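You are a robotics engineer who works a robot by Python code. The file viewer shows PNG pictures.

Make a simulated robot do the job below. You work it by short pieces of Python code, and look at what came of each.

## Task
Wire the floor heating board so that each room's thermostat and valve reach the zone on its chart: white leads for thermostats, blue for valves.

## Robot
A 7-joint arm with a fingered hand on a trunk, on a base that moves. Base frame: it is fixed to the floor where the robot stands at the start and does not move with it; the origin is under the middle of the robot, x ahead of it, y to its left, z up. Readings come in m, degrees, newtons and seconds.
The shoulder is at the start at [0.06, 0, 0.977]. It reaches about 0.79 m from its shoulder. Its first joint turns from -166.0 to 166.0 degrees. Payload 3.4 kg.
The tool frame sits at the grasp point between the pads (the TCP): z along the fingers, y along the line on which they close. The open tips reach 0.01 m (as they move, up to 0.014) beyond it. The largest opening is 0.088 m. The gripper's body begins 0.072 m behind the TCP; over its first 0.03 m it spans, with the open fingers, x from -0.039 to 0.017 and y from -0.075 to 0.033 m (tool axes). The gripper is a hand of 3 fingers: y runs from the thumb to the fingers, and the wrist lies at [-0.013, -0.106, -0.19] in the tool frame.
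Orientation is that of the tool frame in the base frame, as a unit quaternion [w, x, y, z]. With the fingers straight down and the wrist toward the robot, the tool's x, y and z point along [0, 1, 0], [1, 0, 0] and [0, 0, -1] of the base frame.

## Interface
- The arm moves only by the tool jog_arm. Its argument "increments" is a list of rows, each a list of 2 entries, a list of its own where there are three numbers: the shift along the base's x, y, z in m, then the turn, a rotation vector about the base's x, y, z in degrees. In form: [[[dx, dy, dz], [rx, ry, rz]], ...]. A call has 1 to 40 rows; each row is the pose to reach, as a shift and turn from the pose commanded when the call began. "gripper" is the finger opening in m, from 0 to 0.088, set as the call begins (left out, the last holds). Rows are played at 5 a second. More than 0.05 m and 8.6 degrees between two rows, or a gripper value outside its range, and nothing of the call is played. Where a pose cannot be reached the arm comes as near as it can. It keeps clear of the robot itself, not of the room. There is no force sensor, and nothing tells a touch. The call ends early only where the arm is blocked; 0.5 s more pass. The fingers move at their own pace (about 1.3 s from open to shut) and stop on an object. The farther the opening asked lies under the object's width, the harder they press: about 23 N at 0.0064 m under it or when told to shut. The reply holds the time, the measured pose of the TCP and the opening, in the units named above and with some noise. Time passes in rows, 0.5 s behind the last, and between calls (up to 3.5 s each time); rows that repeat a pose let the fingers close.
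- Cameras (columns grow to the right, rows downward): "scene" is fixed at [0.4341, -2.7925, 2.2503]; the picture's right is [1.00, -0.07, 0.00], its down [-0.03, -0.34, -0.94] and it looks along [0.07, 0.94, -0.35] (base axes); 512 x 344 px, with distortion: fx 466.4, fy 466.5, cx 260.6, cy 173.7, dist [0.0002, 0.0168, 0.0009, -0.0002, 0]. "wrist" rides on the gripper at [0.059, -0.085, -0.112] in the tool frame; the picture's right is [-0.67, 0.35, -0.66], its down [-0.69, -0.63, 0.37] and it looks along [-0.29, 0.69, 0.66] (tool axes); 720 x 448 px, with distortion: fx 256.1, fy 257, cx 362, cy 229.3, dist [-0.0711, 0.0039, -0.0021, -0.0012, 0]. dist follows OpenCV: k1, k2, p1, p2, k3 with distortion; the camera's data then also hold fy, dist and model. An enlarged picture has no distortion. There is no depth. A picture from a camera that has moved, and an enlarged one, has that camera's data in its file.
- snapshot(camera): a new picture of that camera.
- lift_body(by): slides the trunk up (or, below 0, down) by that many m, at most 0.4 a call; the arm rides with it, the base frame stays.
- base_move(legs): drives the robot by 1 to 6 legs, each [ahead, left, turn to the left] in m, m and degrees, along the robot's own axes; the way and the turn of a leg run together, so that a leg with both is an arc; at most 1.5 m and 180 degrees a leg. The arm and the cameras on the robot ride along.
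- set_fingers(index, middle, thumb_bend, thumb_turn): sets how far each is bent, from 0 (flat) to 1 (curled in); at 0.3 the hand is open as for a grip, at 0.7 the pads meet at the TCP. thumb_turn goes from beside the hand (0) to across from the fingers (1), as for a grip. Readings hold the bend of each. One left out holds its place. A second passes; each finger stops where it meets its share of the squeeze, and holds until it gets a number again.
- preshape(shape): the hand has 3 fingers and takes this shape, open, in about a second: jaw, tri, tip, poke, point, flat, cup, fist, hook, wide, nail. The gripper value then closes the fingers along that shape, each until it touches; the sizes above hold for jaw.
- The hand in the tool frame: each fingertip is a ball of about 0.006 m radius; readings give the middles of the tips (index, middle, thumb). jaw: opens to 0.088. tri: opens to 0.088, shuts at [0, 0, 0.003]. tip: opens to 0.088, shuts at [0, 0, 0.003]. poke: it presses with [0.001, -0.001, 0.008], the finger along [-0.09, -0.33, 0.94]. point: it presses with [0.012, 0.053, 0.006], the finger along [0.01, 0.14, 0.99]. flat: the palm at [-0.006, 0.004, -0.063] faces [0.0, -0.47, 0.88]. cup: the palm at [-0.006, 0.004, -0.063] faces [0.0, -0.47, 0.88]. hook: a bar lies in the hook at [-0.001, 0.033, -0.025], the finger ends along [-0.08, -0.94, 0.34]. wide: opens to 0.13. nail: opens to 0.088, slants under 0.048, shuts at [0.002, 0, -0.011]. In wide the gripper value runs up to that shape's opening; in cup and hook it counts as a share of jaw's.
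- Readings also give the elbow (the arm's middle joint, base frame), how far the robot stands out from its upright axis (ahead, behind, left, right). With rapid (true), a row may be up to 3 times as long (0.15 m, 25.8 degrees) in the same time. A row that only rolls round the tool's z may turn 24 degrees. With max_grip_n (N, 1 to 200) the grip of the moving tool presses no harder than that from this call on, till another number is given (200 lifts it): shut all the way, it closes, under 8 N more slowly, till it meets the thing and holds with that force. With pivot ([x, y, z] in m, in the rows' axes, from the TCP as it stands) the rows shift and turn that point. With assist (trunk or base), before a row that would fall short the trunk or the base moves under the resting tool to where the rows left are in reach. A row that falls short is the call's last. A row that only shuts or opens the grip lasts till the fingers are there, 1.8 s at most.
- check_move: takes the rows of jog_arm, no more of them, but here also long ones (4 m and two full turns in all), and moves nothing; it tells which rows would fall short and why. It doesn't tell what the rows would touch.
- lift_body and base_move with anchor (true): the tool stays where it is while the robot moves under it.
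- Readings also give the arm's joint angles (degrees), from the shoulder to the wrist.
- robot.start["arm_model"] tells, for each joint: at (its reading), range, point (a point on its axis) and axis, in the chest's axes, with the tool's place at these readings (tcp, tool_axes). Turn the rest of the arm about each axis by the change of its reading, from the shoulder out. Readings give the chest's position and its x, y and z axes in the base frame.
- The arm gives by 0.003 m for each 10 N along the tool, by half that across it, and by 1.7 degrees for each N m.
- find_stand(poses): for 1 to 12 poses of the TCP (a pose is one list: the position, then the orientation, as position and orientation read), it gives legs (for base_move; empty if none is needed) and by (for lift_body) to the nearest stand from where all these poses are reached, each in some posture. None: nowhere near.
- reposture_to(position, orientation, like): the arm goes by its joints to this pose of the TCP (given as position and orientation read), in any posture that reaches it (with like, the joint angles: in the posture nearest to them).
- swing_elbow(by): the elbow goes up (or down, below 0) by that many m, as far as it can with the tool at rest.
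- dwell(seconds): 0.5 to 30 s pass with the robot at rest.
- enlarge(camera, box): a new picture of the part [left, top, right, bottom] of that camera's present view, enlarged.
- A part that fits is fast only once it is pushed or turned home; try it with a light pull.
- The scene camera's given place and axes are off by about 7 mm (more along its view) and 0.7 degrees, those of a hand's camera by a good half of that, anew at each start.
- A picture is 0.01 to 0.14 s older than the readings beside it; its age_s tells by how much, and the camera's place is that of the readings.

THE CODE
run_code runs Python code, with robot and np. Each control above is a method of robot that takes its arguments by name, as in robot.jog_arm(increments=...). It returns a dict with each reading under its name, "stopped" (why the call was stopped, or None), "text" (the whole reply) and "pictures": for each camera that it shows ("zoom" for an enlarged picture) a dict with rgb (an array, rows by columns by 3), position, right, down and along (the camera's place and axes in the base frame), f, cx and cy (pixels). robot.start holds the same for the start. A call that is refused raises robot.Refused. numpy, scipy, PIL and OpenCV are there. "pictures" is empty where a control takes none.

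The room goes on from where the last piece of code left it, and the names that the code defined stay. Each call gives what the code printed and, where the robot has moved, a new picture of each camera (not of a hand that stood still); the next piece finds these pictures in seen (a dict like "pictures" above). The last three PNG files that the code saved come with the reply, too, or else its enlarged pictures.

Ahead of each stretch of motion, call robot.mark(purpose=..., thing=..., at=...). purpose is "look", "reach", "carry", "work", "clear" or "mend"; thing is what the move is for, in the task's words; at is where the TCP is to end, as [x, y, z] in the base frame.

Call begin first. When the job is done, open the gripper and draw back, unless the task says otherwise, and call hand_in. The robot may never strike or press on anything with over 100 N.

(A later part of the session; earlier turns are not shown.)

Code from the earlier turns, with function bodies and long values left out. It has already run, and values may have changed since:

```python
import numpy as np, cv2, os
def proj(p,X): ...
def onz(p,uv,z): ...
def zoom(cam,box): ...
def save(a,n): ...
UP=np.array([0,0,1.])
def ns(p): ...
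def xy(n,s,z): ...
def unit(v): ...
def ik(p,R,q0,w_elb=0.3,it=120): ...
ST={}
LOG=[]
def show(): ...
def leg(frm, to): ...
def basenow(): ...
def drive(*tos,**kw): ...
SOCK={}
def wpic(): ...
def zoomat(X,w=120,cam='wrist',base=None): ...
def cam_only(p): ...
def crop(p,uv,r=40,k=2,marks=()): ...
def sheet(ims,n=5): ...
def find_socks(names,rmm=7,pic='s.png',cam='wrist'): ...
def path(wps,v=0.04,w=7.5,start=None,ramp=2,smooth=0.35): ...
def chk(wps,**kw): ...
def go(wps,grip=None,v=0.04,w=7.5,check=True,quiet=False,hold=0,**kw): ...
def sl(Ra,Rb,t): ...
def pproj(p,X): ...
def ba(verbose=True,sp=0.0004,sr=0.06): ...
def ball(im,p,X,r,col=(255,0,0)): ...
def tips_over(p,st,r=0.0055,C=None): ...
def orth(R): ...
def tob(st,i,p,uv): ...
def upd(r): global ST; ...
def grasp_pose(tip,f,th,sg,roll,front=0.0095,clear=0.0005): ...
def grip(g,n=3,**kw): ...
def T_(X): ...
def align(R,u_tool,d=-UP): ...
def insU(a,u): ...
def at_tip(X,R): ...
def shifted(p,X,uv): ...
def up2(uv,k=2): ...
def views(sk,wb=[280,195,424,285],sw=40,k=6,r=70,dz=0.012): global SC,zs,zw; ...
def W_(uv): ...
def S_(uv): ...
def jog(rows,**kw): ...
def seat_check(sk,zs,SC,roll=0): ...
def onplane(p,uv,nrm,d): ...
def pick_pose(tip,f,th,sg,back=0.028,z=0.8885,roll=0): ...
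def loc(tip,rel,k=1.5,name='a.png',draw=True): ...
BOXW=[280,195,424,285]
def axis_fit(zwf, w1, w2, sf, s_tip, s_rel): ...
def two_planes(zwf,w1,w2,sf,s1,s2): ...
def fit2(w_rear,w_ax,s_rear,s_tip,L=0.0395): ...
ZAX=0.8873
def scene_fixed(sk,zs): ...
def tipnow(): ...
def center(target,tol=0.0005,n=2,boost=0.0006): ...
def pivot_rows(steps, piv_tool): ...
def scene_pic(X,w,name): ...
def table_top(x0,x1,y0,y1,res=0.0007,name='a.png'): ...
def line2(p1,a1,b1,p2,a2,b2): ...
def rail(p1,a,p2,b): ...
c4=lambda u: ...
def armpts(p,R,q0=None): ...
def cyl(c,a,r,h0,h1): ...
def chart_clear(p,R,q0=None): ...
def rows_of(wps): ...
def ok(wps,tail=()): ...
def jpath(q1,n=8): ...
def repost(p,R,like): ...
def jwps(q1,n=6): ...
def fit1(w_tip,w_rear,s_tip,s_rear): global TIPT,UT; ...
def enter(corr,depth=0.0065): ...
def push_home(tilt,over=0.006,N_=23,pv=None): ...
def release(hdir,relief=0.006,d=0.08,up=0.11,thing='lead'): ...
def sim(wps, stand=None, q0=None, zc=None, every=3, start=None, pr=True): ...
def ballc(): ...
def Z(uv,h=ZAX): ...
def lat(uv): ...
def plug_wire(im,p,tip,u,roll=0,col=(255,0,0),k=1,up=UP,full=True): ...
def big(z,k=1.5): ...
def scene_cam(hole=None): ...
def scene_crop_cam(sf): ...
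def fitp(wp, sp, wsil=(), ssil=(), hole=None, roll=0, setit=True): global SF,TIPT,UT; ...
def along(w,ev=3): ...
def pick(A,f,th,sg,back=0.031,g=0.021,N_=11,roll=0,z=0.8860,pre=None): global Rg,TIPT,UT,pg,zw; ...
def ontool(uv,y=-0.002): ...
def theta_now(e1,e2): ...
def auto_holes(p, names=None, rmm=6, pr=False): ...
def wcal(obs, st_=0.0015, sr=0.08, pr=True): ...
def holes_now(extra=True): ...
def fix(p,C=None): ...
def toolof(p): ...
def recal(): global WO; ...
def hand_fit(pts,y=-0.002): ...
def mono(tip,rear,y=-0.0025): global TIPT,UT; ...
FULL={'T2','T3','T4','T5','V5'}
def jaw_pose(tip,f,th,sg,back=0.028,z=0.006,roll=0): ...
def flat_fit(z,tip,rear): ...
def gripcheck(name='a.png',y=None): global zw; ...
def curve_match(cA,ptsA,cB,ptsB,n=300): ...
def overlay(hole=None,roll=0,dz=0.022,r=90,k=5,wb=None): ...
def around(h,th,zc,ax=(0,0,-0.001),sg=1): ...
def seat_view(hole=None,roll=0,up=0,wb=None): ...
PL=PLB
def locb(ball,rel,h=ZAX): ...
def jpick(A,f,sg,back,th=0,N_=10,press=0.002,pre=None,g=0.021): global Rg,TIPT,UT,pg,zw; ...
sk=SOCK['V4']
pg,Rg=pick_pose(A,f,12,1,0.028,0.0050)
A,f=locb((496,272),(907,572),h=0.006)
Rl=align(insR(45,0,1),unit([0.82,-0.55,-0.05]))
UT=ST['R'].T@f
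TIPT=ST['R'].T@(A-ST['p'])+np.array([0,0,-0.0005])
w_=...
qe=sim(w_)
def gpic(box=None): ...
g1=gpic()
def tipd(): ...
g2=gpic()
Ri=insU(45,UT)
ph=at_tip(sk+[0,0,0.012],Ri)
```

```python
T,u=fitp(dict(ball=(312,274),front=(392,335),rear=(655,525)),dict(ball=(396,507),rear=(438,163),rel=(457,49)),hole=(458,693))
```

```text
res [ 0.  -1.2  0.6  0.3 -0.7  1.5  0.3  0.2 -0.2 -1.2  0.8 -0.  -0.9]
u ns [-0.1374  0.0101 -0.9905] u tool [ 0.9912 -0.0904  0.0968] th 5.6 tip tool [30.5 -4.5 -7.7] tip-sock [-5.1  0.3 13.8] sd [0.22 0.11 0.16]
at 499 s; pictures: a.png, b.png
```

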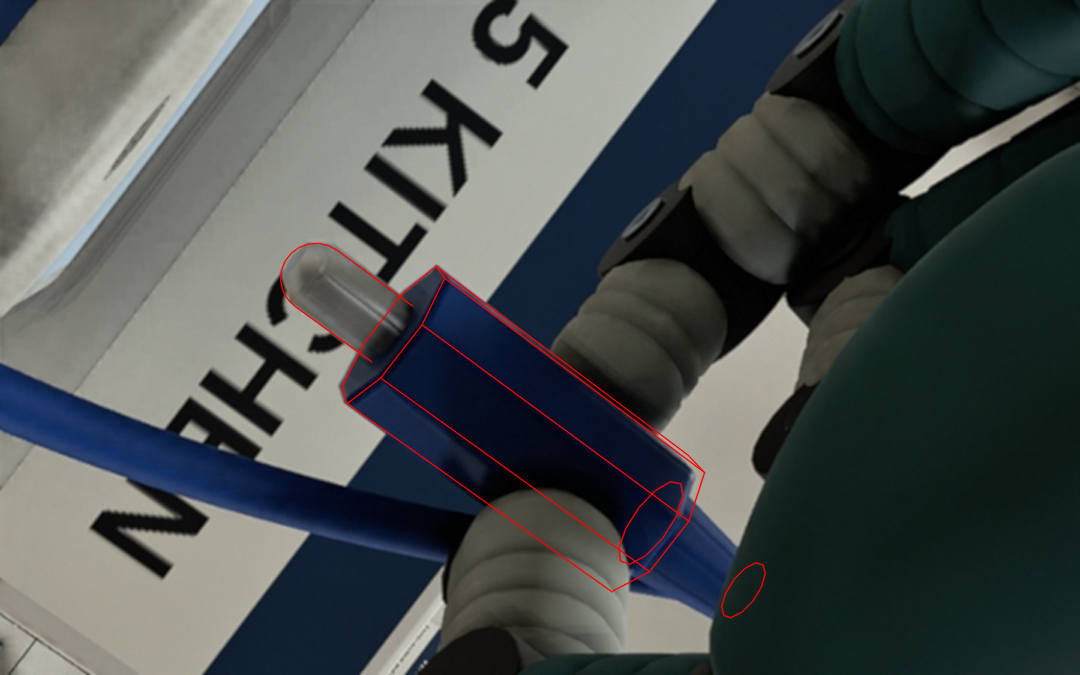

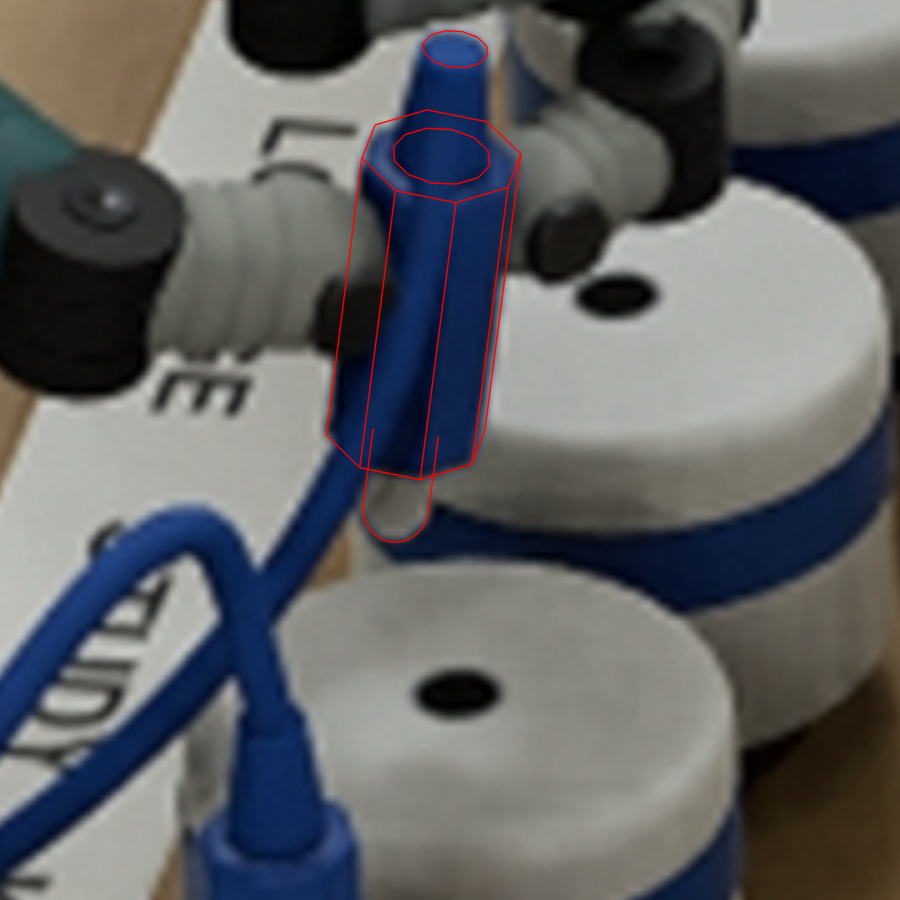

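```python
Ri=align(ST['R'],UT);ph=at_tip(sk+[0,0,0.003],Ri)
cam=ph+Ri@np.array([0.058,-0.101,-0.124]);print(ns(cam))
go([(ph,Ri)],v=0.012,w=4)
overlay(hole=(458,693),wb=BOXW)
```

```text
[ 0.3969 -0.6163  0.9161]
t 503.2 stop None tcp ns [ 0.5576 -0.6396  0.9712] gap 0.0056 q [44.9, 42.7, 61.7, 100.8, 19.4, -44.7, -134.0] elbow [ 0.09 -0.71  1.11] base [-0.124 -0.602] -0.3
  tips [[0.0028, 0.0084, -0.0101], [-0.0074, -0.0016, -0.0453], [0.002, -0.0129, -0.0115]] bend [0.74, 0.98, 0.5, 1.0] out [0.697, 0.265, 0.279, 0.259]
  err mm [ 1.  -1.4  0.5] deg [-0.06  0.03 -0.01] rows 4
sock in wrist pic [262.4009 217.1938] in scene pic [456.2446 690.5408]
tip-sock [ 1.  -1.4  3.4] u [-0.0002 -0.0012 -1.    ]
at 503 s; pictures: scene, wrist, a.png, b.png
```

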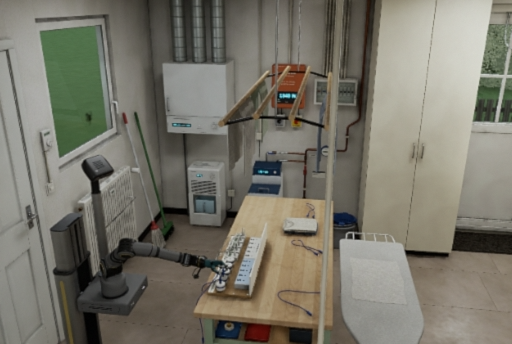

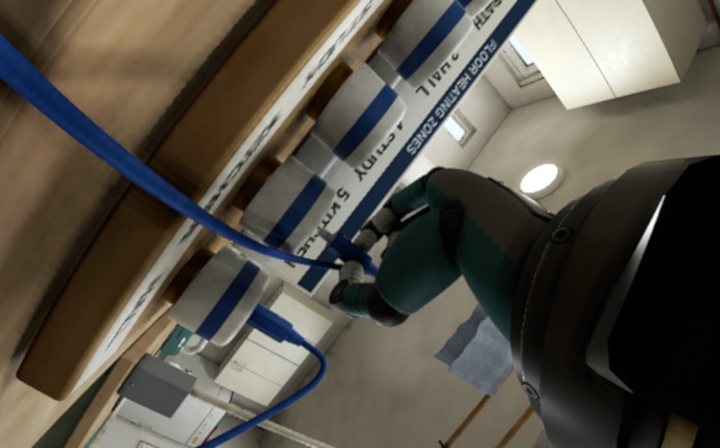

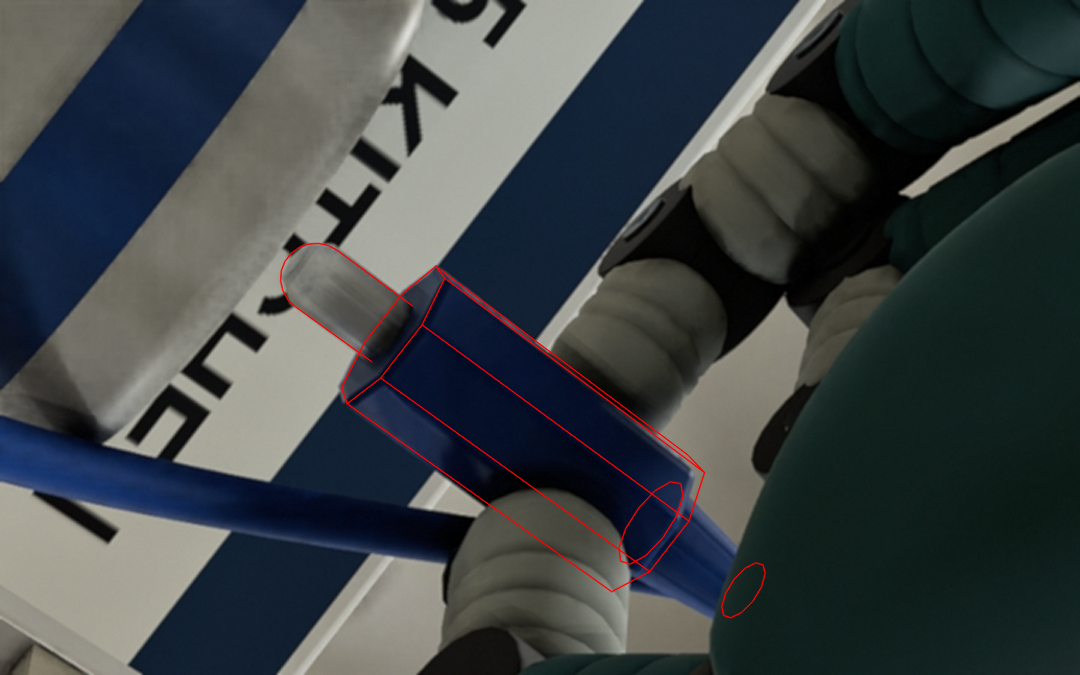

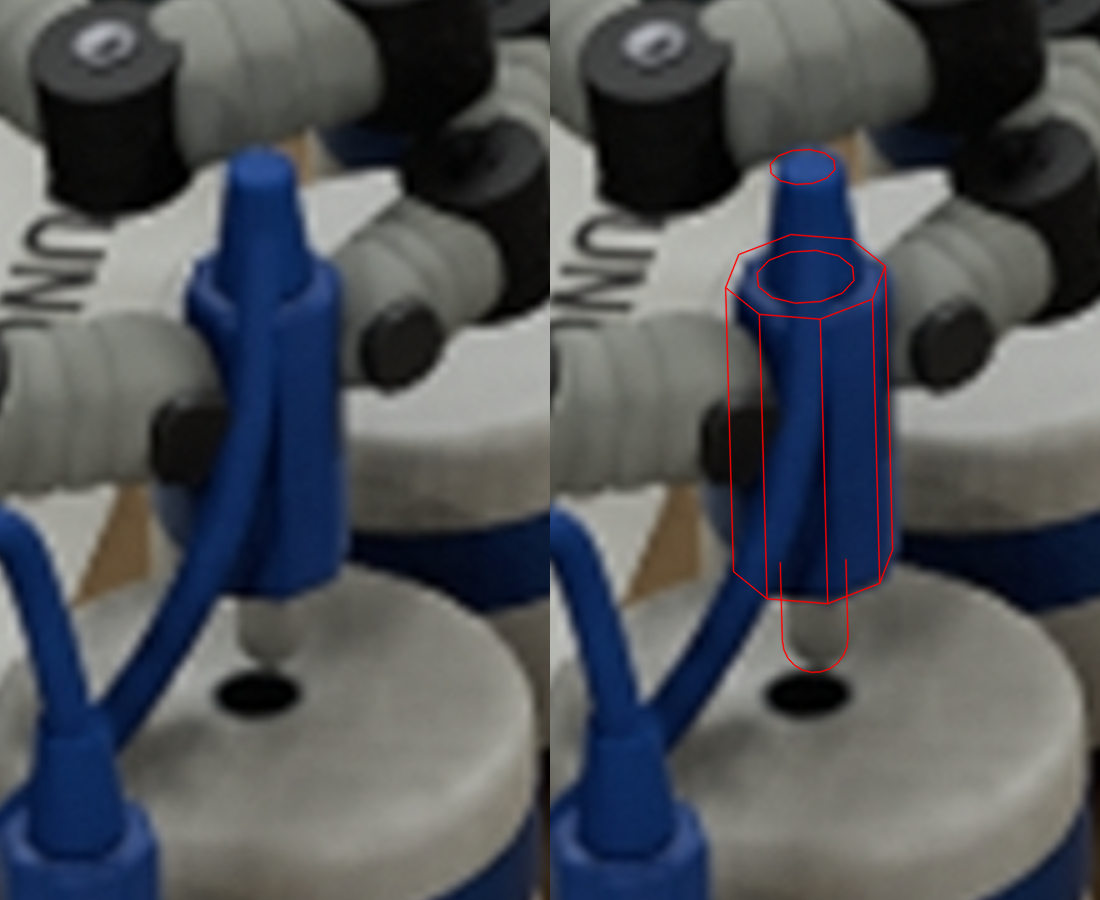

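```python
def valve_view(sk,r=0.022,zs_=(-0.003,-0.012,-0.02),w=200,name='a.png'):
    z=zoomat(sk+[0,0,-0.005],w);zf=fix(z);im=big(z);im=np.clip(im*np.clip(110/im.mean(),1,2),0,255).astype(np.uint8);t=np.linspace(0,2*np.pi,80)
    for dz in zs_:
        X=sk+np.c_[r*np.cos(t),r*np.sin(t),dz+0*t];uv=(proj(zf,X)+0.5)*1.5-0.5;cv2.polylines(im,[np.round(uv*16).astype(np.int32)],True,(255,0,0),1,cv2.LINE_AA,4)
    uv=(proj(zf,[sk,sk+[0,0,0.02]])+0.5)*1.5-0.5;cv2.polylines(im,[np.round(uv*16).astype(np.int32)],False,(0,255,0),1,cv2.LINE_AA,4)
    save(im,name);return zf
zv=valve_view(sk)
z=zoomat(SOCK['V5']+[0,0,0.015],100);save(plug_wire(big(z),fix(z),SOCK['V5']-[0,0,PL['pin']],-UP,0,k=1.5),'b.png')
```

```text
at 507 s; pictures: a.png, b.png
```

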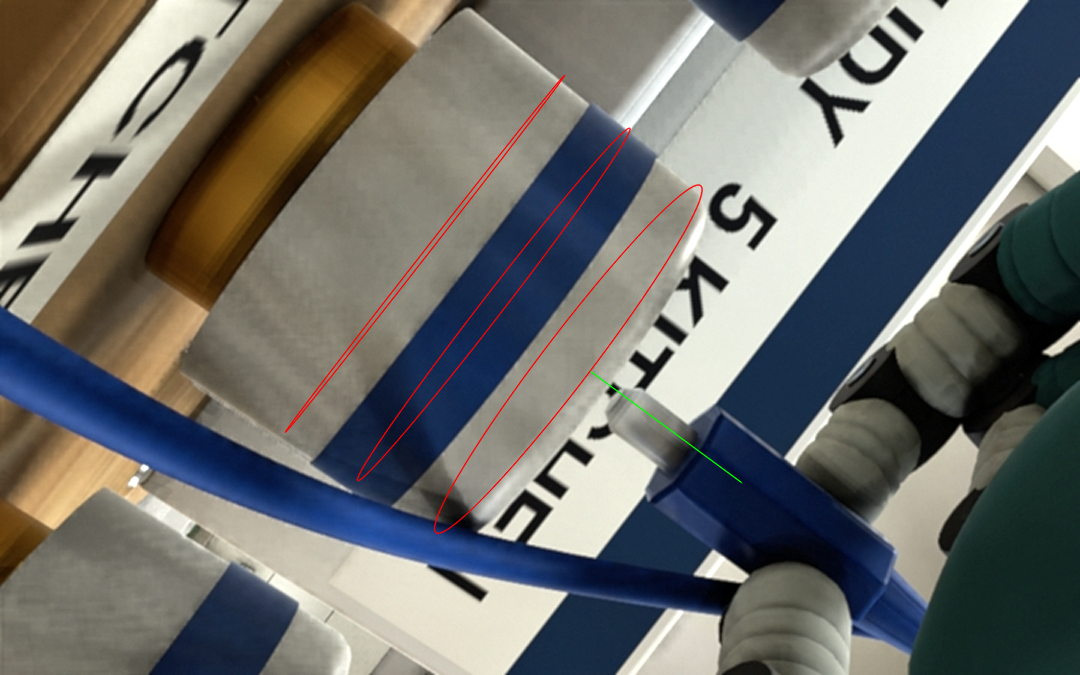

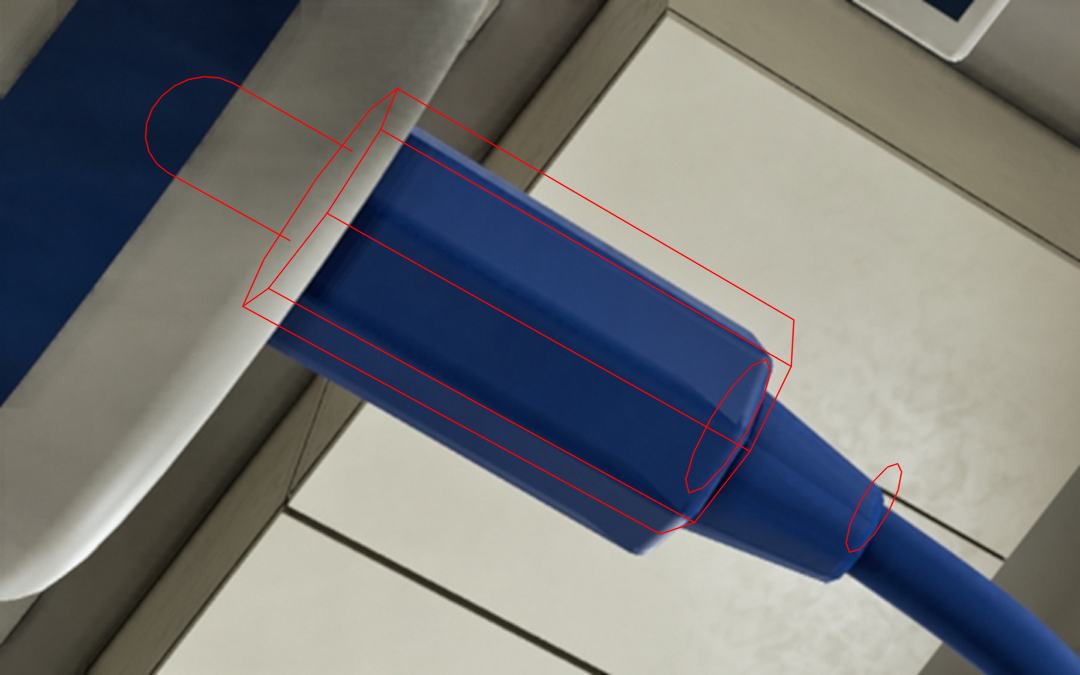

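```python
robot.mark(purpose='work',thing='blue plug into valve 4 (KITCHEN) socket',at=(ST['p']-[0,0,0.013]).tolist())
sh=enter((-1.1,0.0),depth=0.006)
overlay(hole=(458,693),wb=BOXW)
```

```text
entered: short by mm 0.7 tip-sock [-0.4 -0.7 -5.3]
sock in wrist pic [349.6967 291.0537] in scene pic [456.2446 690.5408]
tip-sock [-0.4 -0.7 -5.3] u [ 0.002   0.0008 -1.    ]
at 509 s; pictures: scene, wrist, a.png, b.png
```

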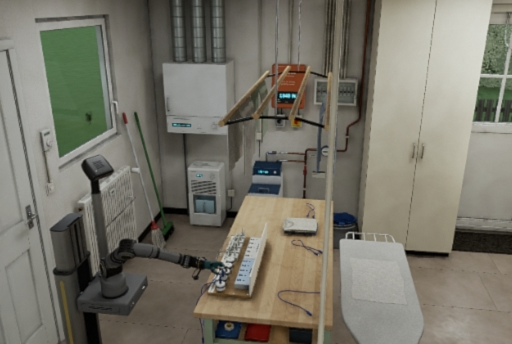

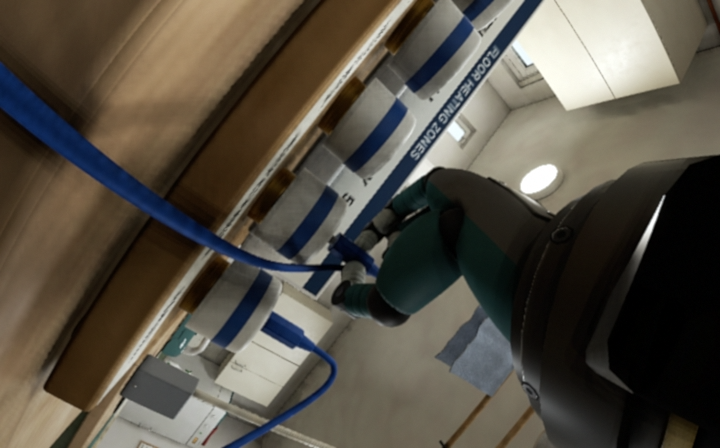

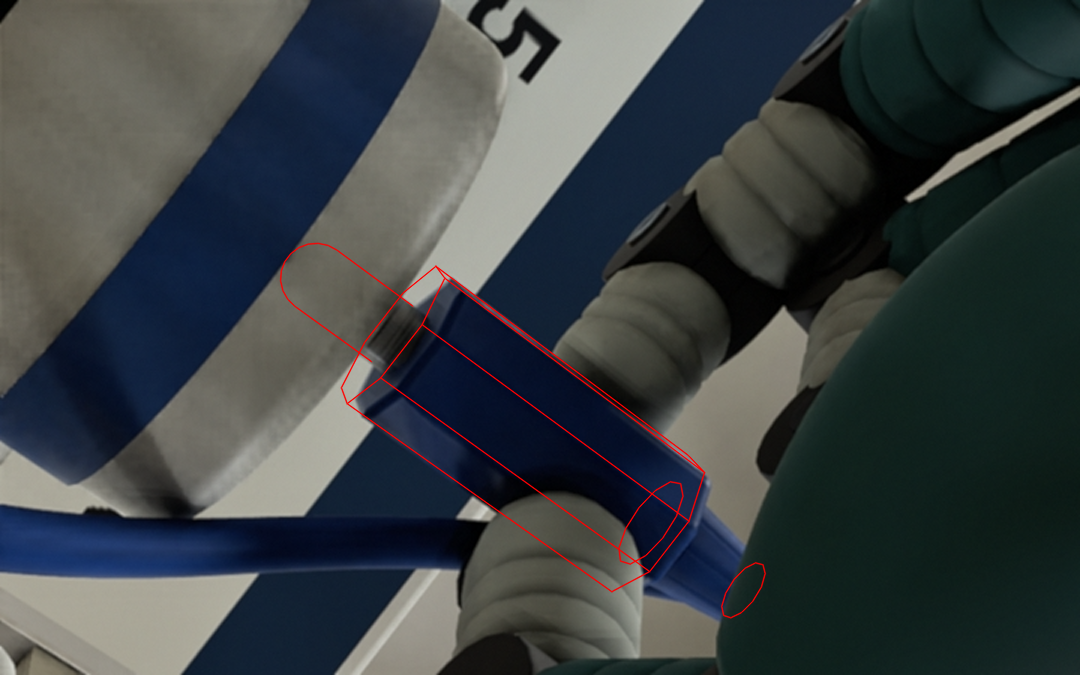

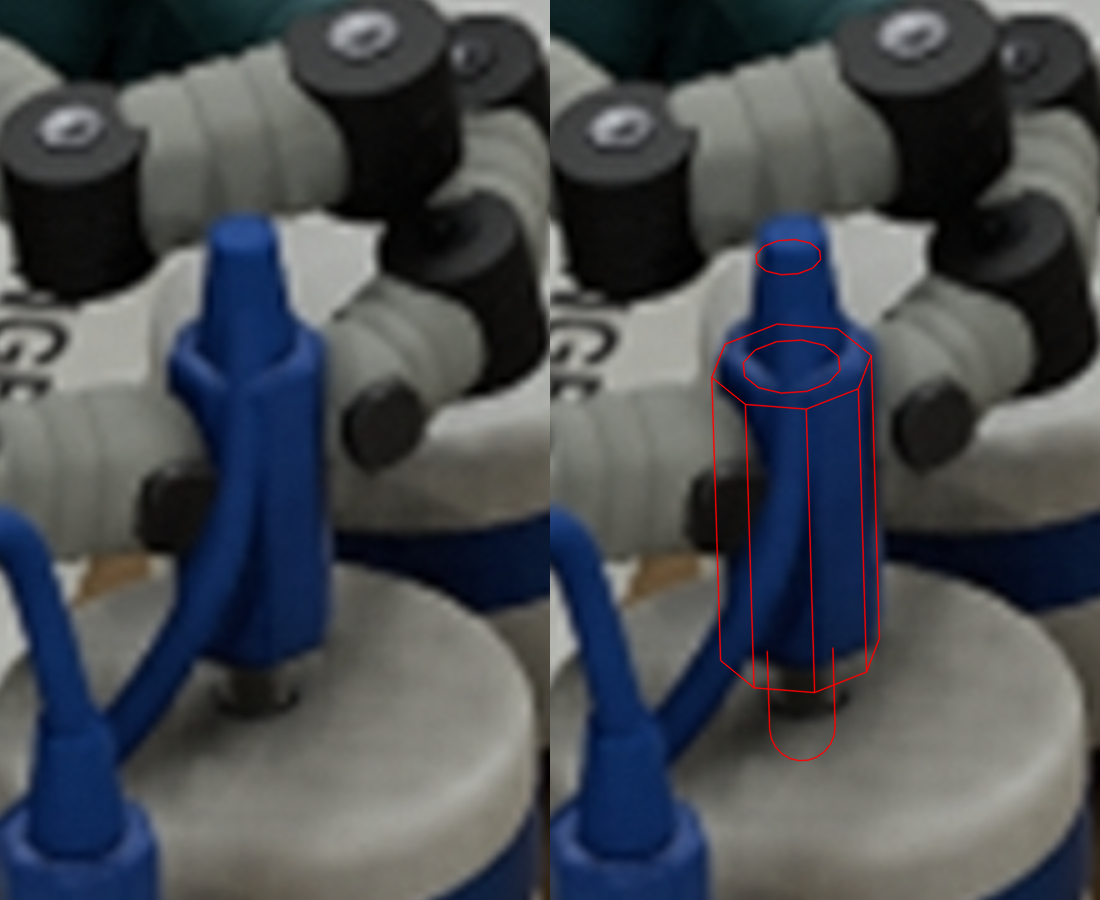

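```python
def push(tot,corr=(0,0),N_=20):
    p1=ST['p'].copy();c=xy(corr[0],corr[1],0)*1e-3
    rows=[c*0.6+[0,0,-0.001],c+[0,0,-tot*0.3],c+[0,0,-tot*0.6],c+[0,0,-tot*0.85],c+[0,0,-tot]]
    upd(robot.jog_arm(increments=[[r_.tolist(),[0,0,0]] for r_ in rows],gripper=0.0,max_grip_n=N_));show();print('moved',(ns(ST['p']-p1)*1e3).round(1))
push(0.013,(0.4,0))
seat_view(hole=(458,693),wb=BOXW)
```

```text
t 513.5 stop None tcp ns [ 0.5567 -0.6392  0.9533] gap 0.0043 q [44.5, 45.7, 61.2, 101.6, 16.0, -47.3, -132.9] elbow [ 0.1  -0.72  1.1 ] base [-0.124 -0.602] -0.3
  tips [[0.0028, 0.0084, -0.0101], [-0.0068, -0.0015, -0.0484], [-0.0011, -0.0101, -0.012]] bend [0.74, 1.0, 0.5, 1.0] out [0.697, 0.265, 0.279, 0.259]
moved [ 0.6 -0.3 -9.1]
sock in wrist pic [448.211  359.7539] in scene pic [456.2446 690.5408]
at 514 s; pictures: scene, wrist, a.png, b.png
```

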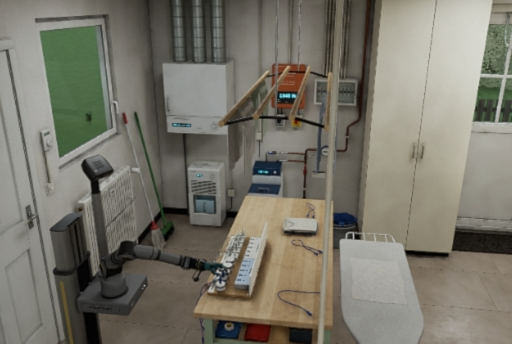

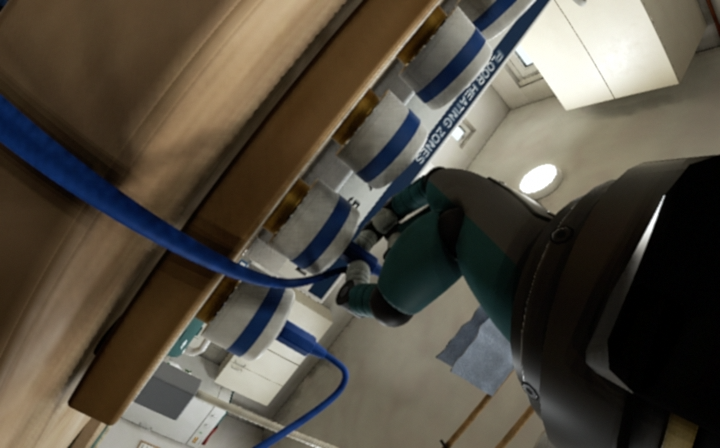

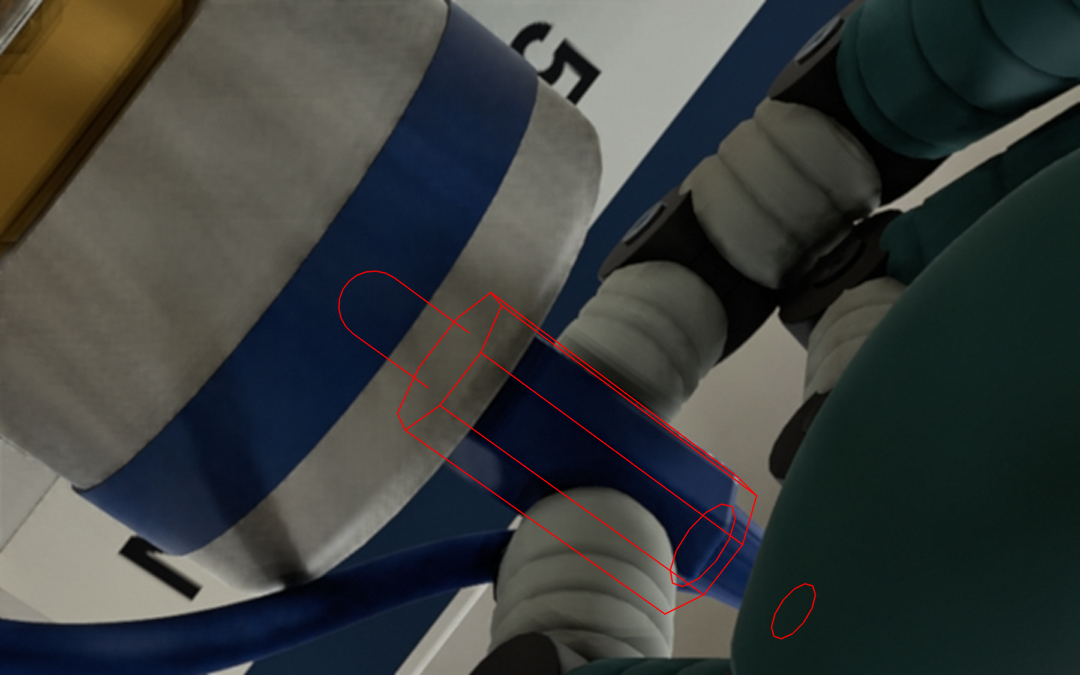

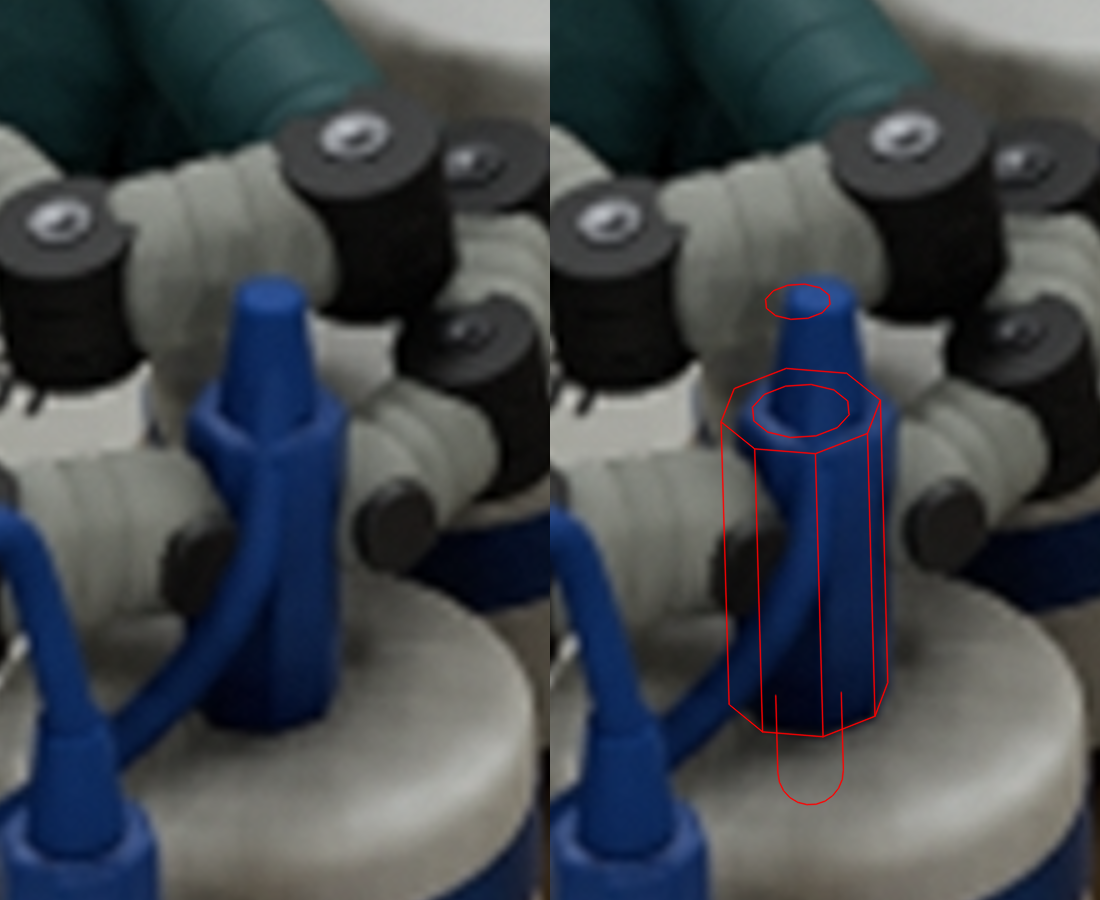

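```python
release(45,relief=0.004,d=0.07,up=0.10,thing='blue lead at valve 4')
FULL.add('V4');seat_view(hole=(458,693),wb=BOXW)
s=scene_pic(xy(0.95,-0.55,0.885),130,'c.png')
```

```text
t 516.5 stop None tcp ns [ 0.5081 -0.5873  1.0529] gap 0.0238 q [51.3, 24.2, 72.8, 107.1, 39.1, -42.3, -138.6] elbow [ 0.03 -0.67  1.16] base [-0.124 -0.602] -0.3
  tips [[0.0017, 0.0172, -0.0103], [-0.0069, -0.0029, -0.0389], [0.0027, -0.0182, -0.0115]] bend [0.71, 0.93, 0.5, 1.0] out [0.653, 0.265, 0.279, 0.259]
  err mm [ 0.9  2.5 -0.4] deg [-0.06 -0.12  0.05] rows 6
sock in wrist pic [-922.2296   44.361 ] in scene pic [456.2446 690.5408]
at 518 s; pictures: scene, wrist, a.png, b.png, c.png
```

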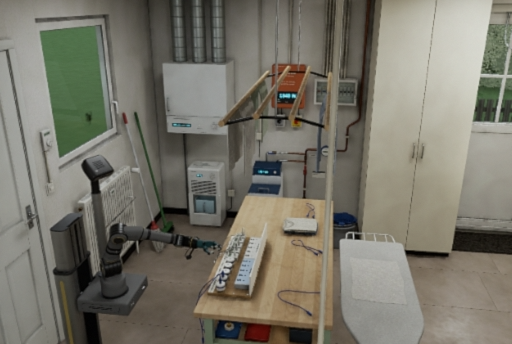

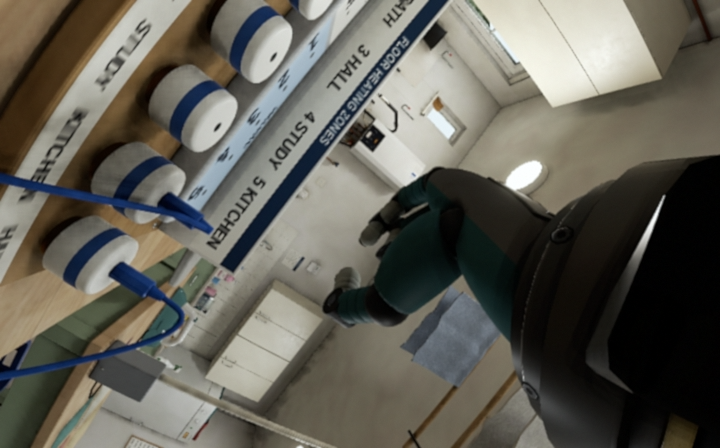

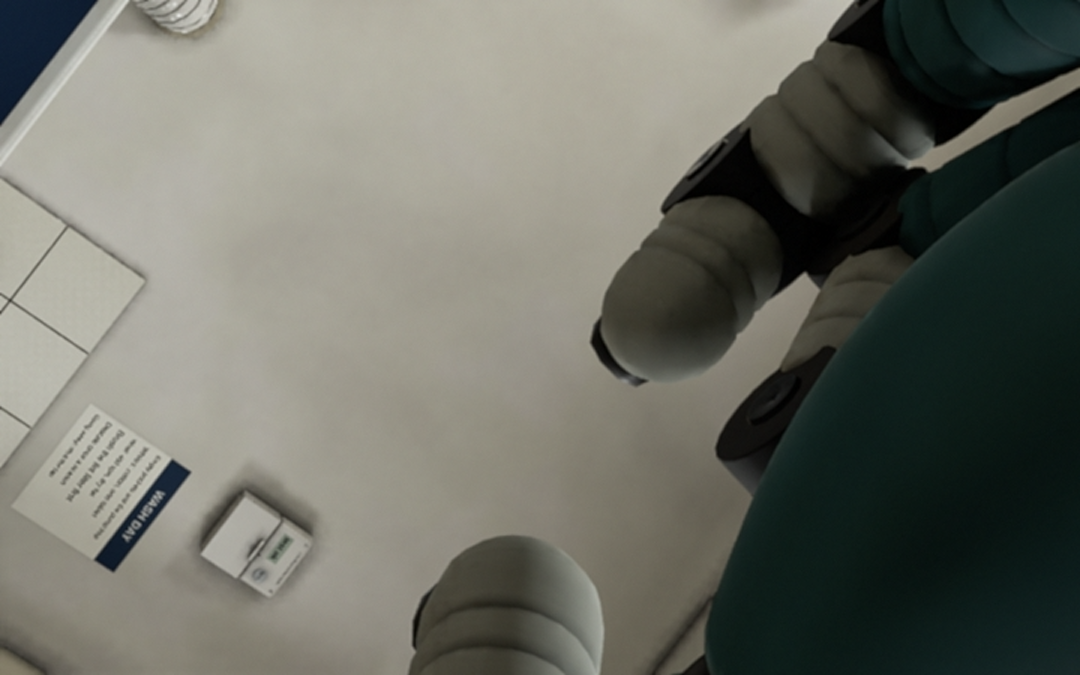

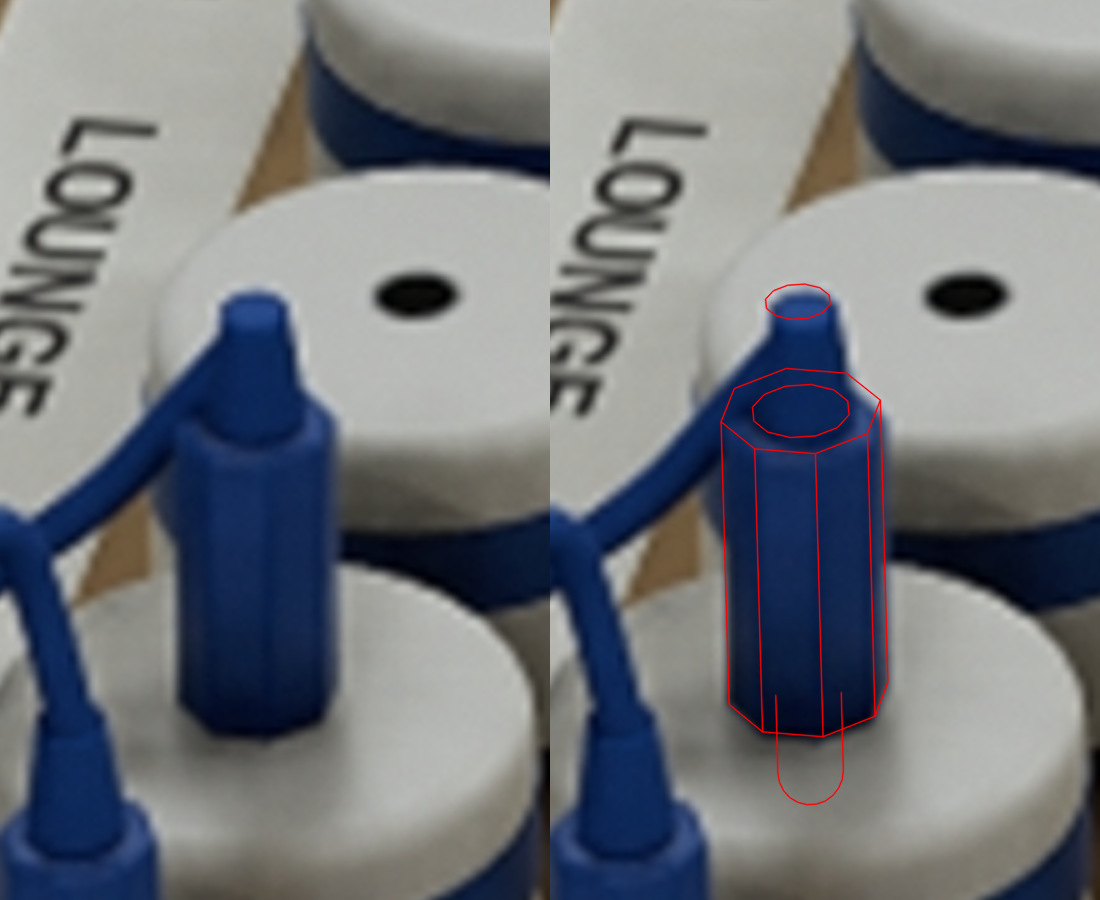

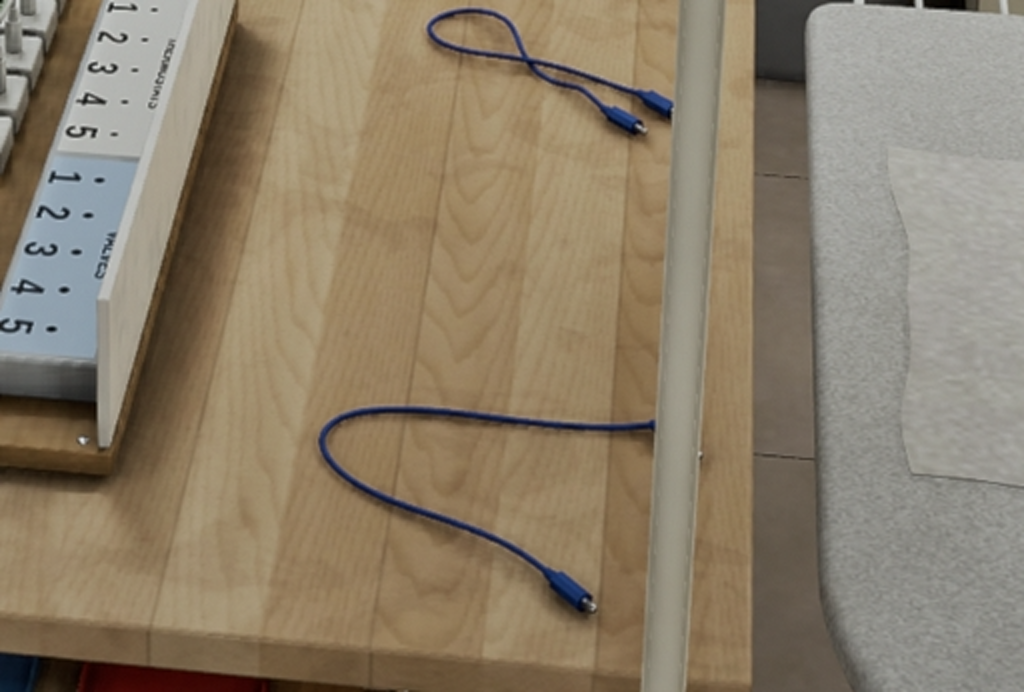

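```python
sf=scene_fixed(SOCK['V5'],s)
A=onz(sf,up2((598,609)),ZAX);B=onz(sf,up2((546,571)),ZAX);f=unit(A-B);print(ns(A),np.linalg.norm(A-B),ns(f))
for px in [(703,457),(652,426),(320,440),(400,408),(647,133),(603,109),(637,93),(430,30),(490,12)]: print(px,ns(onz(sf,up2(px),ZAX)).round(3))
for L in LOG:
    if 365<L['time_s']<463:
        b=L['robot x, y, heading'];print(L['time_s'],ns(L['p']).round(3),'base',ns([b[0],b[1],0])[:2].round(2),round(b[2]+12.2),'zc',round(L['chest position'][2],2),np.round(L['joint angles']).astype(int).tolist(),L['shape'],L['finger_gap'])
```

```text
[ 1.0103 -0.8178  0.8873] 0.044917896559590345 [ 0.7094 -0.7048  0.    ]
(703, 457) [ 1.071 -0.657  0.887]
(652, 426) [ 1.038 -0.628  0.887]
(320, 440) [ 0.831 -0.673  0.887]
(400, 408) [ 0.879 -0.631  0.887]
(647, 133) [ 1.028 -0.262  0.887]
(603, 109) [ 0.996 -0.232  0.887]
(637, 93) [ 1.02  -0.205  0.887]
(430, 30) [ 0.861 -0.13   0.887]
(490, 12) [ 0.905 -0.095  0.887]
365.5 [ 0.359 -0.241  0.012] base [-0.16 -0.11] 0 zc 0.53 [41, 98, 28, 75, 16, -29, -48] jaw 0.0045
366.6 [ 0.356 -0.237  0.03 ] base [-0.16 -0.11] 0 zc 0.53 [42, 93, 28, 81, 18, -30, -48] jaw 0.0035
370.8 [ 0.369 -0.119  0.539] base [-0.16 -0.11] 0 zc 0.53 [23, 22, 34, 139, 13, -88, -89] jaw 0.0035
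378.7 [ 0.37  -0.119  0.823] base [-0.16 -0.11] 0 zc 0.82 [24, 23, 35, 138, 12, -89, -89] jaw 0.0035
382.8 [ 0.37  -0.119  1.104] base [-0.16 -0.11] 0 zc 1.1 [24, 22, 35, 139, 12, -88, -89] jaw 0.004
387.1 [ 0.563 -0.151  0.958] base [-0.16 -0.11] 0 zc 1.1 [13, 61, 19, 85, 2, -56, -108] jaw 0.004
394.0 [ 0.564 -0.152  0.957] base [-0.16 -0.11] 0 zc 1.1 [8, 65, 22, 78, 23, -59, -122] jaw 0.004
395.4 [ 0.567 -0.154  0.952] base [-0.16 -0.11] 0 zc 1.1 [8, 66, 22, 77, 23, -59, -122] jaw 0.004
398.7 [ 0.562 -0.151  0.943] base [-0.16 -0.11] 0 zc 1.1 [7, 67, 21, 77, 22, -60, -121] jaw 0.004
399.1 [ 0.563 -0.152  0.943] base [-0.16 -0.11] 0 zc 1.1 [7, 67, 21, 76, 22, -60, -121] jaw 0.004
400.4 [ 0.563 -0.15   0.94 ] base [-0.16 -0.11] 0 zc 1.1 [7, 67, 21, 76, 22, -60, -121] jaw 0.0225
403.5 [ 0.564 -0.154  0.945] base [-0.16 -0.11] 0 zc 1.1 [38, 64, 40, 83, -47, -26, -81] jaw 0.0226
404.3 [ 0.565 -0.155  0.943] base [-0.16 -0.11] 0 zc 1.1 [37, 64, 40, 83, -48, -26, -81] jaw 0.0096
407.6 [ 0.566 -0.16   0.946] base [-0.16 -0.11] 0 zc 1.1 [-6, 84, 25, 31, 67, -65, -151] jaw 0.0024
411.2 [ 0.566 -0.151  0.944] base [-0.16 -0.11] 0 zc 1.1 [-7, 85, 26, 28, 67, -65, -153] jaw 0.0188
411.8 [ 0.566 -0.154  0.946] base [-0.16 -0.11] 0 zc 1.1 [-6, 84, 26, 30, 67, -65, -152] jaw 0.0188
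414.4 [ 0.566 -0.162  0.936] base [-0.16 -0.11] 0 zc 1.1 [-7, 87, 25, 27, 67, -64, -152] jaw 0.0057
415.3 [ 0.566 -0.152  0.942] base [-0.16 -0.11] 0 zc 1.1 [-7, 85, 26, 29, 67, -65, -152] jaw 0.0211
417.6 [ 0.56  -0.151  0.945] base [-0.16 -0.11] 0 zc 1.1 [3, 64, 13, 79, 24, -57, -115] jaw 0.0204
418.7 [ 0.566 -0.152  0.947] base [-0.16 -0.11] 0 zc 1.1 [2, 64, 13, 77, 25, -56, -115] jaw 0.0074
420.1 [ 0.563 -0.151  0.936] base [-0.16 -0.11] 0 zc 1.1 [2, 66, 13, 77, 24, -58, -114] jaw 0.0045
421.0 [ 0.565 -0.152  0.937] base [-0.16 -0.11] 0 zc 1.1 [2, 65, 13, 77, 24, -57, -115] jaw 0.0151
422.9 [ 0.514 -0.084  1.068] base [-0.16 -0.11] 0 zc 1.1 [-2, 40, 19, 96, 39, -58, -126] jaw 0.0205
425.5 [0.71  0.203 1.068] base [0.04 0.17] 0 zc 1.1 [-2, 40, 19, 96, 39, -58, -126] jaw 0.0205
429.0 [0.64  0.257 0.938] base [0.04 0.17] 0 zc 1.1 [22, 42, 40, 93, 116, -25, -132] jaw 0.0189
431.0 [0.639 0.26  0.89 ] base [0.04 0.17] 0 zc 1.1 [13, 46, 30, 93, 106, -20, -115] jaw 0.0201
432.1 [0.639 0.261 0.89 ] base [0.04 0.17] 0 zc 1.1 [14, 46, 30, 93, 106, -21, -115] jaw 0.0027
438.7 [0.575 0.249 1.376] base [0.04 0.17] 0 zc 1.1 [79, 32, 126, 102, 83, -63, 12] jaw 0.0046
450.0 [ 0.384 -0.499  1.376] base [-0.16 -0.57] -1 zc 1.1 [78, 32, 126, 102, 83, -63, 12] jaw 0.0048
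454.3 [ 0.542 -0.633  0.974] base [-0.16 -0.57] -1 zc 1.1 [20, 72, 44, 79, 34, -82, 33] jaw 0.0
at 518 s; pictures: none, as the robot has not moved
```

```python
print(robot.start['arm_model'])
for L in LOG:
    b=L['robot x, y, heading'];q_=ns([b[0],b[1],0])
    if q_[0]>0.1: print(L['time_s'],ns(L['p']).round(3),'base',q_[:2].round(3),round(b[2]+12.2),'zc',round(L['chest position'][2],2),np.round(L['joint angles']).astype(int).tolist(),L['shape'],L['finger_gap'],L['stands out'])
```

```text
{'at': [31.17, 2.39, -25.28, 73.46, 31.32, 82.75, -54.21], 'range': [[-164.0, 164.0], [-84.0, 118.0], [-147.0, 147.0], [2.0, 147.0], [-164.0, 164.0], [-115.0, 115.0], [-172.0, 172.0]], 'point': [[0.0605, -0.0001, -0.1532], [0.0606, -0.0001, 0.0003], [0.0634, -0.0018, 0.0784], [0.0889, -0.0343, 0.2592], [0.1383, -0.1069, 0.317], [0.2523, -0.2769, 0.3693], [0.2944, -0.2769, 0.3134]], 'axis': [[-0.0006, 0.0001, -1.0], [0.5176, 0.8556, -0.0002], [0.0363, -0.0217, 0.9991], [0.8331, 0.5528, -0.0182], [0.5394, -0.8048, 0.2479], [0.6481, 0.5847, 0.4879], [0.6014, 0.0001, -0.799]], 'slides': [False, False, False, False, False, False, False], 'tcp': [0.3581, -0.2642, 0.1795], 'tool_axes': [[0.0, 1.0, 0.0001], [1.0, 0.0, -0.0006], [-0.0006, 0.0001, -1.0]]}
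1.7 [ 0.506 -0.186  1.156] base [0.146 0.078] 0 zc 0.98 [31, 2, -25, 74, 31, 83, -54] jaw 0.0879 [0.421, 0.276, 0.267, 0.325]
6.6 [0.655 0.051 0.959] base [0.145 0.078] 0 zc 0.98 [120, -46, 114, 84, -10, 80, 134] jaw 0.0301 [0.586, 0.276, 0.267, 0.272]
8.3 [0.652 0.049 0.895] base [0.145 0.078] 0 zc 0.98 [122, -52, 118, 87, -8, 75, 136] jaw 0.0227 [0.59, 0.276, 0.267, 0.272]
9.7 [0.653 0.049 0.897] base [0.145 0.078] 0 zc 0.98 [122, -52, 118, 87, -8, 75, 136] jaw 0.0076 [0.589, 0.276, 0.267, 0.272]
11.5 [0.651 0.049 0.919] base [0.145 0.078] 0 zc 0.98 [139, -50, 122, 69, 7, 95, 119] jaw 0.0235 [0.623, 0.276, 0.267, 0.272]
12.4 [0.651 0.049 0.919] base [0.145 0.078] 0 zc 0.98 [139, -50, 122, 70, 7, 95, 119] nail 0.0796 [0.623, 0.276, 0.267, 0.272]
14.5 [0.653 0.048 0.907] base [0.145 0.078] 0 zc 0.98 [130, -50, 117, 79, 5, 84, 126] nail 0.0247 [0.607, 0.276, 0.267, 0.272]
16.6 [0.675 0.083 0.876] base [0.145 0.078] 0 zc 0.98 [128, -54, 121, 77, 5, 79, 129] nail 0.0205 [0.617, 0.276, 0.267, 0.272]
18.3 [0.675 0.083 0.876] base [0.145 0.078] 0 zc 0.98 [128, -54, 121, 77, 5, 79, 129] nail 0.0081 [0.617, 0.276, 0.267, 0.272]
20.6 [0.676 0.083 0.948] base [0.145 0.078] 0 zc 0.98 [128, -50, 116, 70, 3, 88, 124] nail 0.0081 [0.617, 0.276, 0.267, 0.272]
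25.9 [0.658 0.032 1.189] base [0.145 0.078] 0 zc 0.98 [22, -20, 23, 111, -50, 19, -18] nail 0.007 [0.532, 0.276, 0.267, 0.272]
54.3 [0.723 0.204 1.008] base [0.168 0.221] 0 zc 0.98 [90, -60, 86, 127, -3, -18, -24] nail 0.0239 [0.58, 0.258, 0.303, 0.281]
56.9 [0.834 0.296 0.941] base [0.168 0.221] 0 zc 0.98 [133, -55, 120, 63, 17, 41, -10] nail 0.0213 [0.713, 0.258, 0.275, 0.281]
58.7 [0.836 0.298 0.878] base [0.168 0.221] 0 zc 0.98 [131, -60, 121, 68, 18, 34, -8] nail 0.0214 [0.713, 0.258, 0.275, 0.281]
59.6 [0.835 0.298 0.879] base [0.168 0.221] 0 zc 0.98 [131, -60, 121, 68, 18, 34, -8] nail 0.0101 [0.708, 0.258, 0.275, 0.281]
61.0 [0.834 0.299 0.905] base [0.168 0.221] 0 zc 0.98 [131, -58, 120, 66, 18, 37, -9] nail 0.0075 [0.707, 0.258, 0.275, 0.281]
64.6 [0.722 0.218 1.212] base [0.168 0.221] 0 zc 0.98 [127, 4, 115, 84, 35, 46, 23] nail 0.0074 [0.582, 0.258, 0.275, 0.281]
119.7 [ 0.857 -0.479  1.176] base [ 0.201 -0.474] 0 zc 1.11 [26, 49, 70, 77, 70, -88, -16] nail 0.023 [0.662, 0.277, 0.28, 0.267]
123.4 [ 0.848 -0.439  0.936] base [ 0.201 -0.474] 0 zc 1.11 [36, 68, 69, 81, 81, -53, -108] nail 0.022 [0.7, 0.277, 0.28, 0.267]
125.5 [ 0.843 -0.437  0.876] base [ 0.201 -0.474] 0 zc 1.11 [35, 74, 64, 81, 73, -47, -103] nail 0.022 [0.696, 0.277, 0.28, 0.267]
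127.2 [ 0.843 -0.437  0.876] base [ 0.201 -0.474] 0 zc 1.11 [35, 74, 64, 81, 73, -47, -103] nail 0.0089 [0.69, 0.277, 0.28, 0.267]
138.6 [ 0.821 -0.472  1.33 ] base [ 0.201 -0.474] 0 zc 1.11 [48, 11, 67, 89, 90, -33, -173] nail 0.0079 [0.641, 0.277, 0.28, 0.267]
152.4 [ 0.8   -0.483  1.43 ] base [ 0.201 -0.474] 0 zc 1.11 [45, 11, 59, 99, 16, -56, -112] nail 0.0073 [0.617, 0.277, 0.28, 0.267]
161.5 [ 0.72  -0.481  1.466] base [ 0.201 -0.474] 0 zc 1.11 [50, -21, 49, 112, 23, -44, -89] nail 0.0072 [0.536, 0.277, 0.28, 0.267]
184.2 [ 0.8   -0.119  1.085] base [ 0.156 -0.132] 0 zc 1.11 [28, 42, 52, 106, 33, -61, -137] nail 0.0231 [0.668, 0.273, 0.278, 0.272]
187.6 [ 0.779 -0.122  0.939] base [ 0.156 -0.132] 0 zc 1.11 [34, 64, 65, 84, 80, -60, -112] nail 0.0223 [0.678, 0.273, 0.278, 0.272]
189.3 [ 0.784 -0.119  0.877] base [ 0.156 -0.132] 0 zc 1.11 [30, 70, 59, 82, 74, -57, -108] nail 0.0226 [0.683, 0.273, 0.278, 0.272]
191.0 [ 0.784 -0.119  0.877] base [ 0.156 -0.132] 0 zc 1.11 [30, 70, 59, 82, 74, -57, -108] nail 0.0097 [0.677, 0.273, 0.278, 0.272]
193.0 [ 0.766 -0.048  0.875] base [ 0.156 -0.132] 0 zc 1.11 [39, 72, 65, 94, 68, -42, -91] nail 0.0087 [0.655, 0.273, 0.278, 0.272]
198.1 [ 0.689 -0.061  1.418] base [ 0.156 -0.132] 0 zc 1.11 [45, -13, 63, 109, 45, -52, -106] nail 0.0076 [0.548, 0.273, 0.278, 0.272]
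265.4 [ 0.811 -0.678  1.08 ] base [ 0.188 -0.66 ] 0 zc 1.11 [39, 77, 79, 103, 21, -106, 5] nail 0.0236 [0.624, 0.28, 0.276, 0.274]
269.1 [ 0.798 -0.726  0.897] base [ 0.188 -0.66 ] 0 zc 1.11 [28, 81, 72, 64, 69, -90, -94] nail 0.0209 [0.659, 0.28, 0.276, 0.274]
270.2 [ 0.796 -0.724  0.878] base [ 0.188 -0.66 ] 0 zc 1.11 [28, 83, 70, 64, 68, -89, -92] nail 0.0214 [0.657, 0.28, 0.276, 0.274]
271.1 [ 0.796 -0.724  0.878] base [ 0.188 -0.66 ] 0 zc 1.11 [28, 83, 70, 64, 68, -89, -92] nail 0.0128 [0.657, 0.28, 0.276, 0.274]
277.1 [ 0.729 -0.579  1.442] base [ 0.188 -0.66 ] 0 zc 1.11 [39, 53, 128, 86, 53, -97, 0] nail 0.008 [0.544, 0.28, 0.276, 0.274]
at 518 s; pictures: none, as the robot has not moved
```

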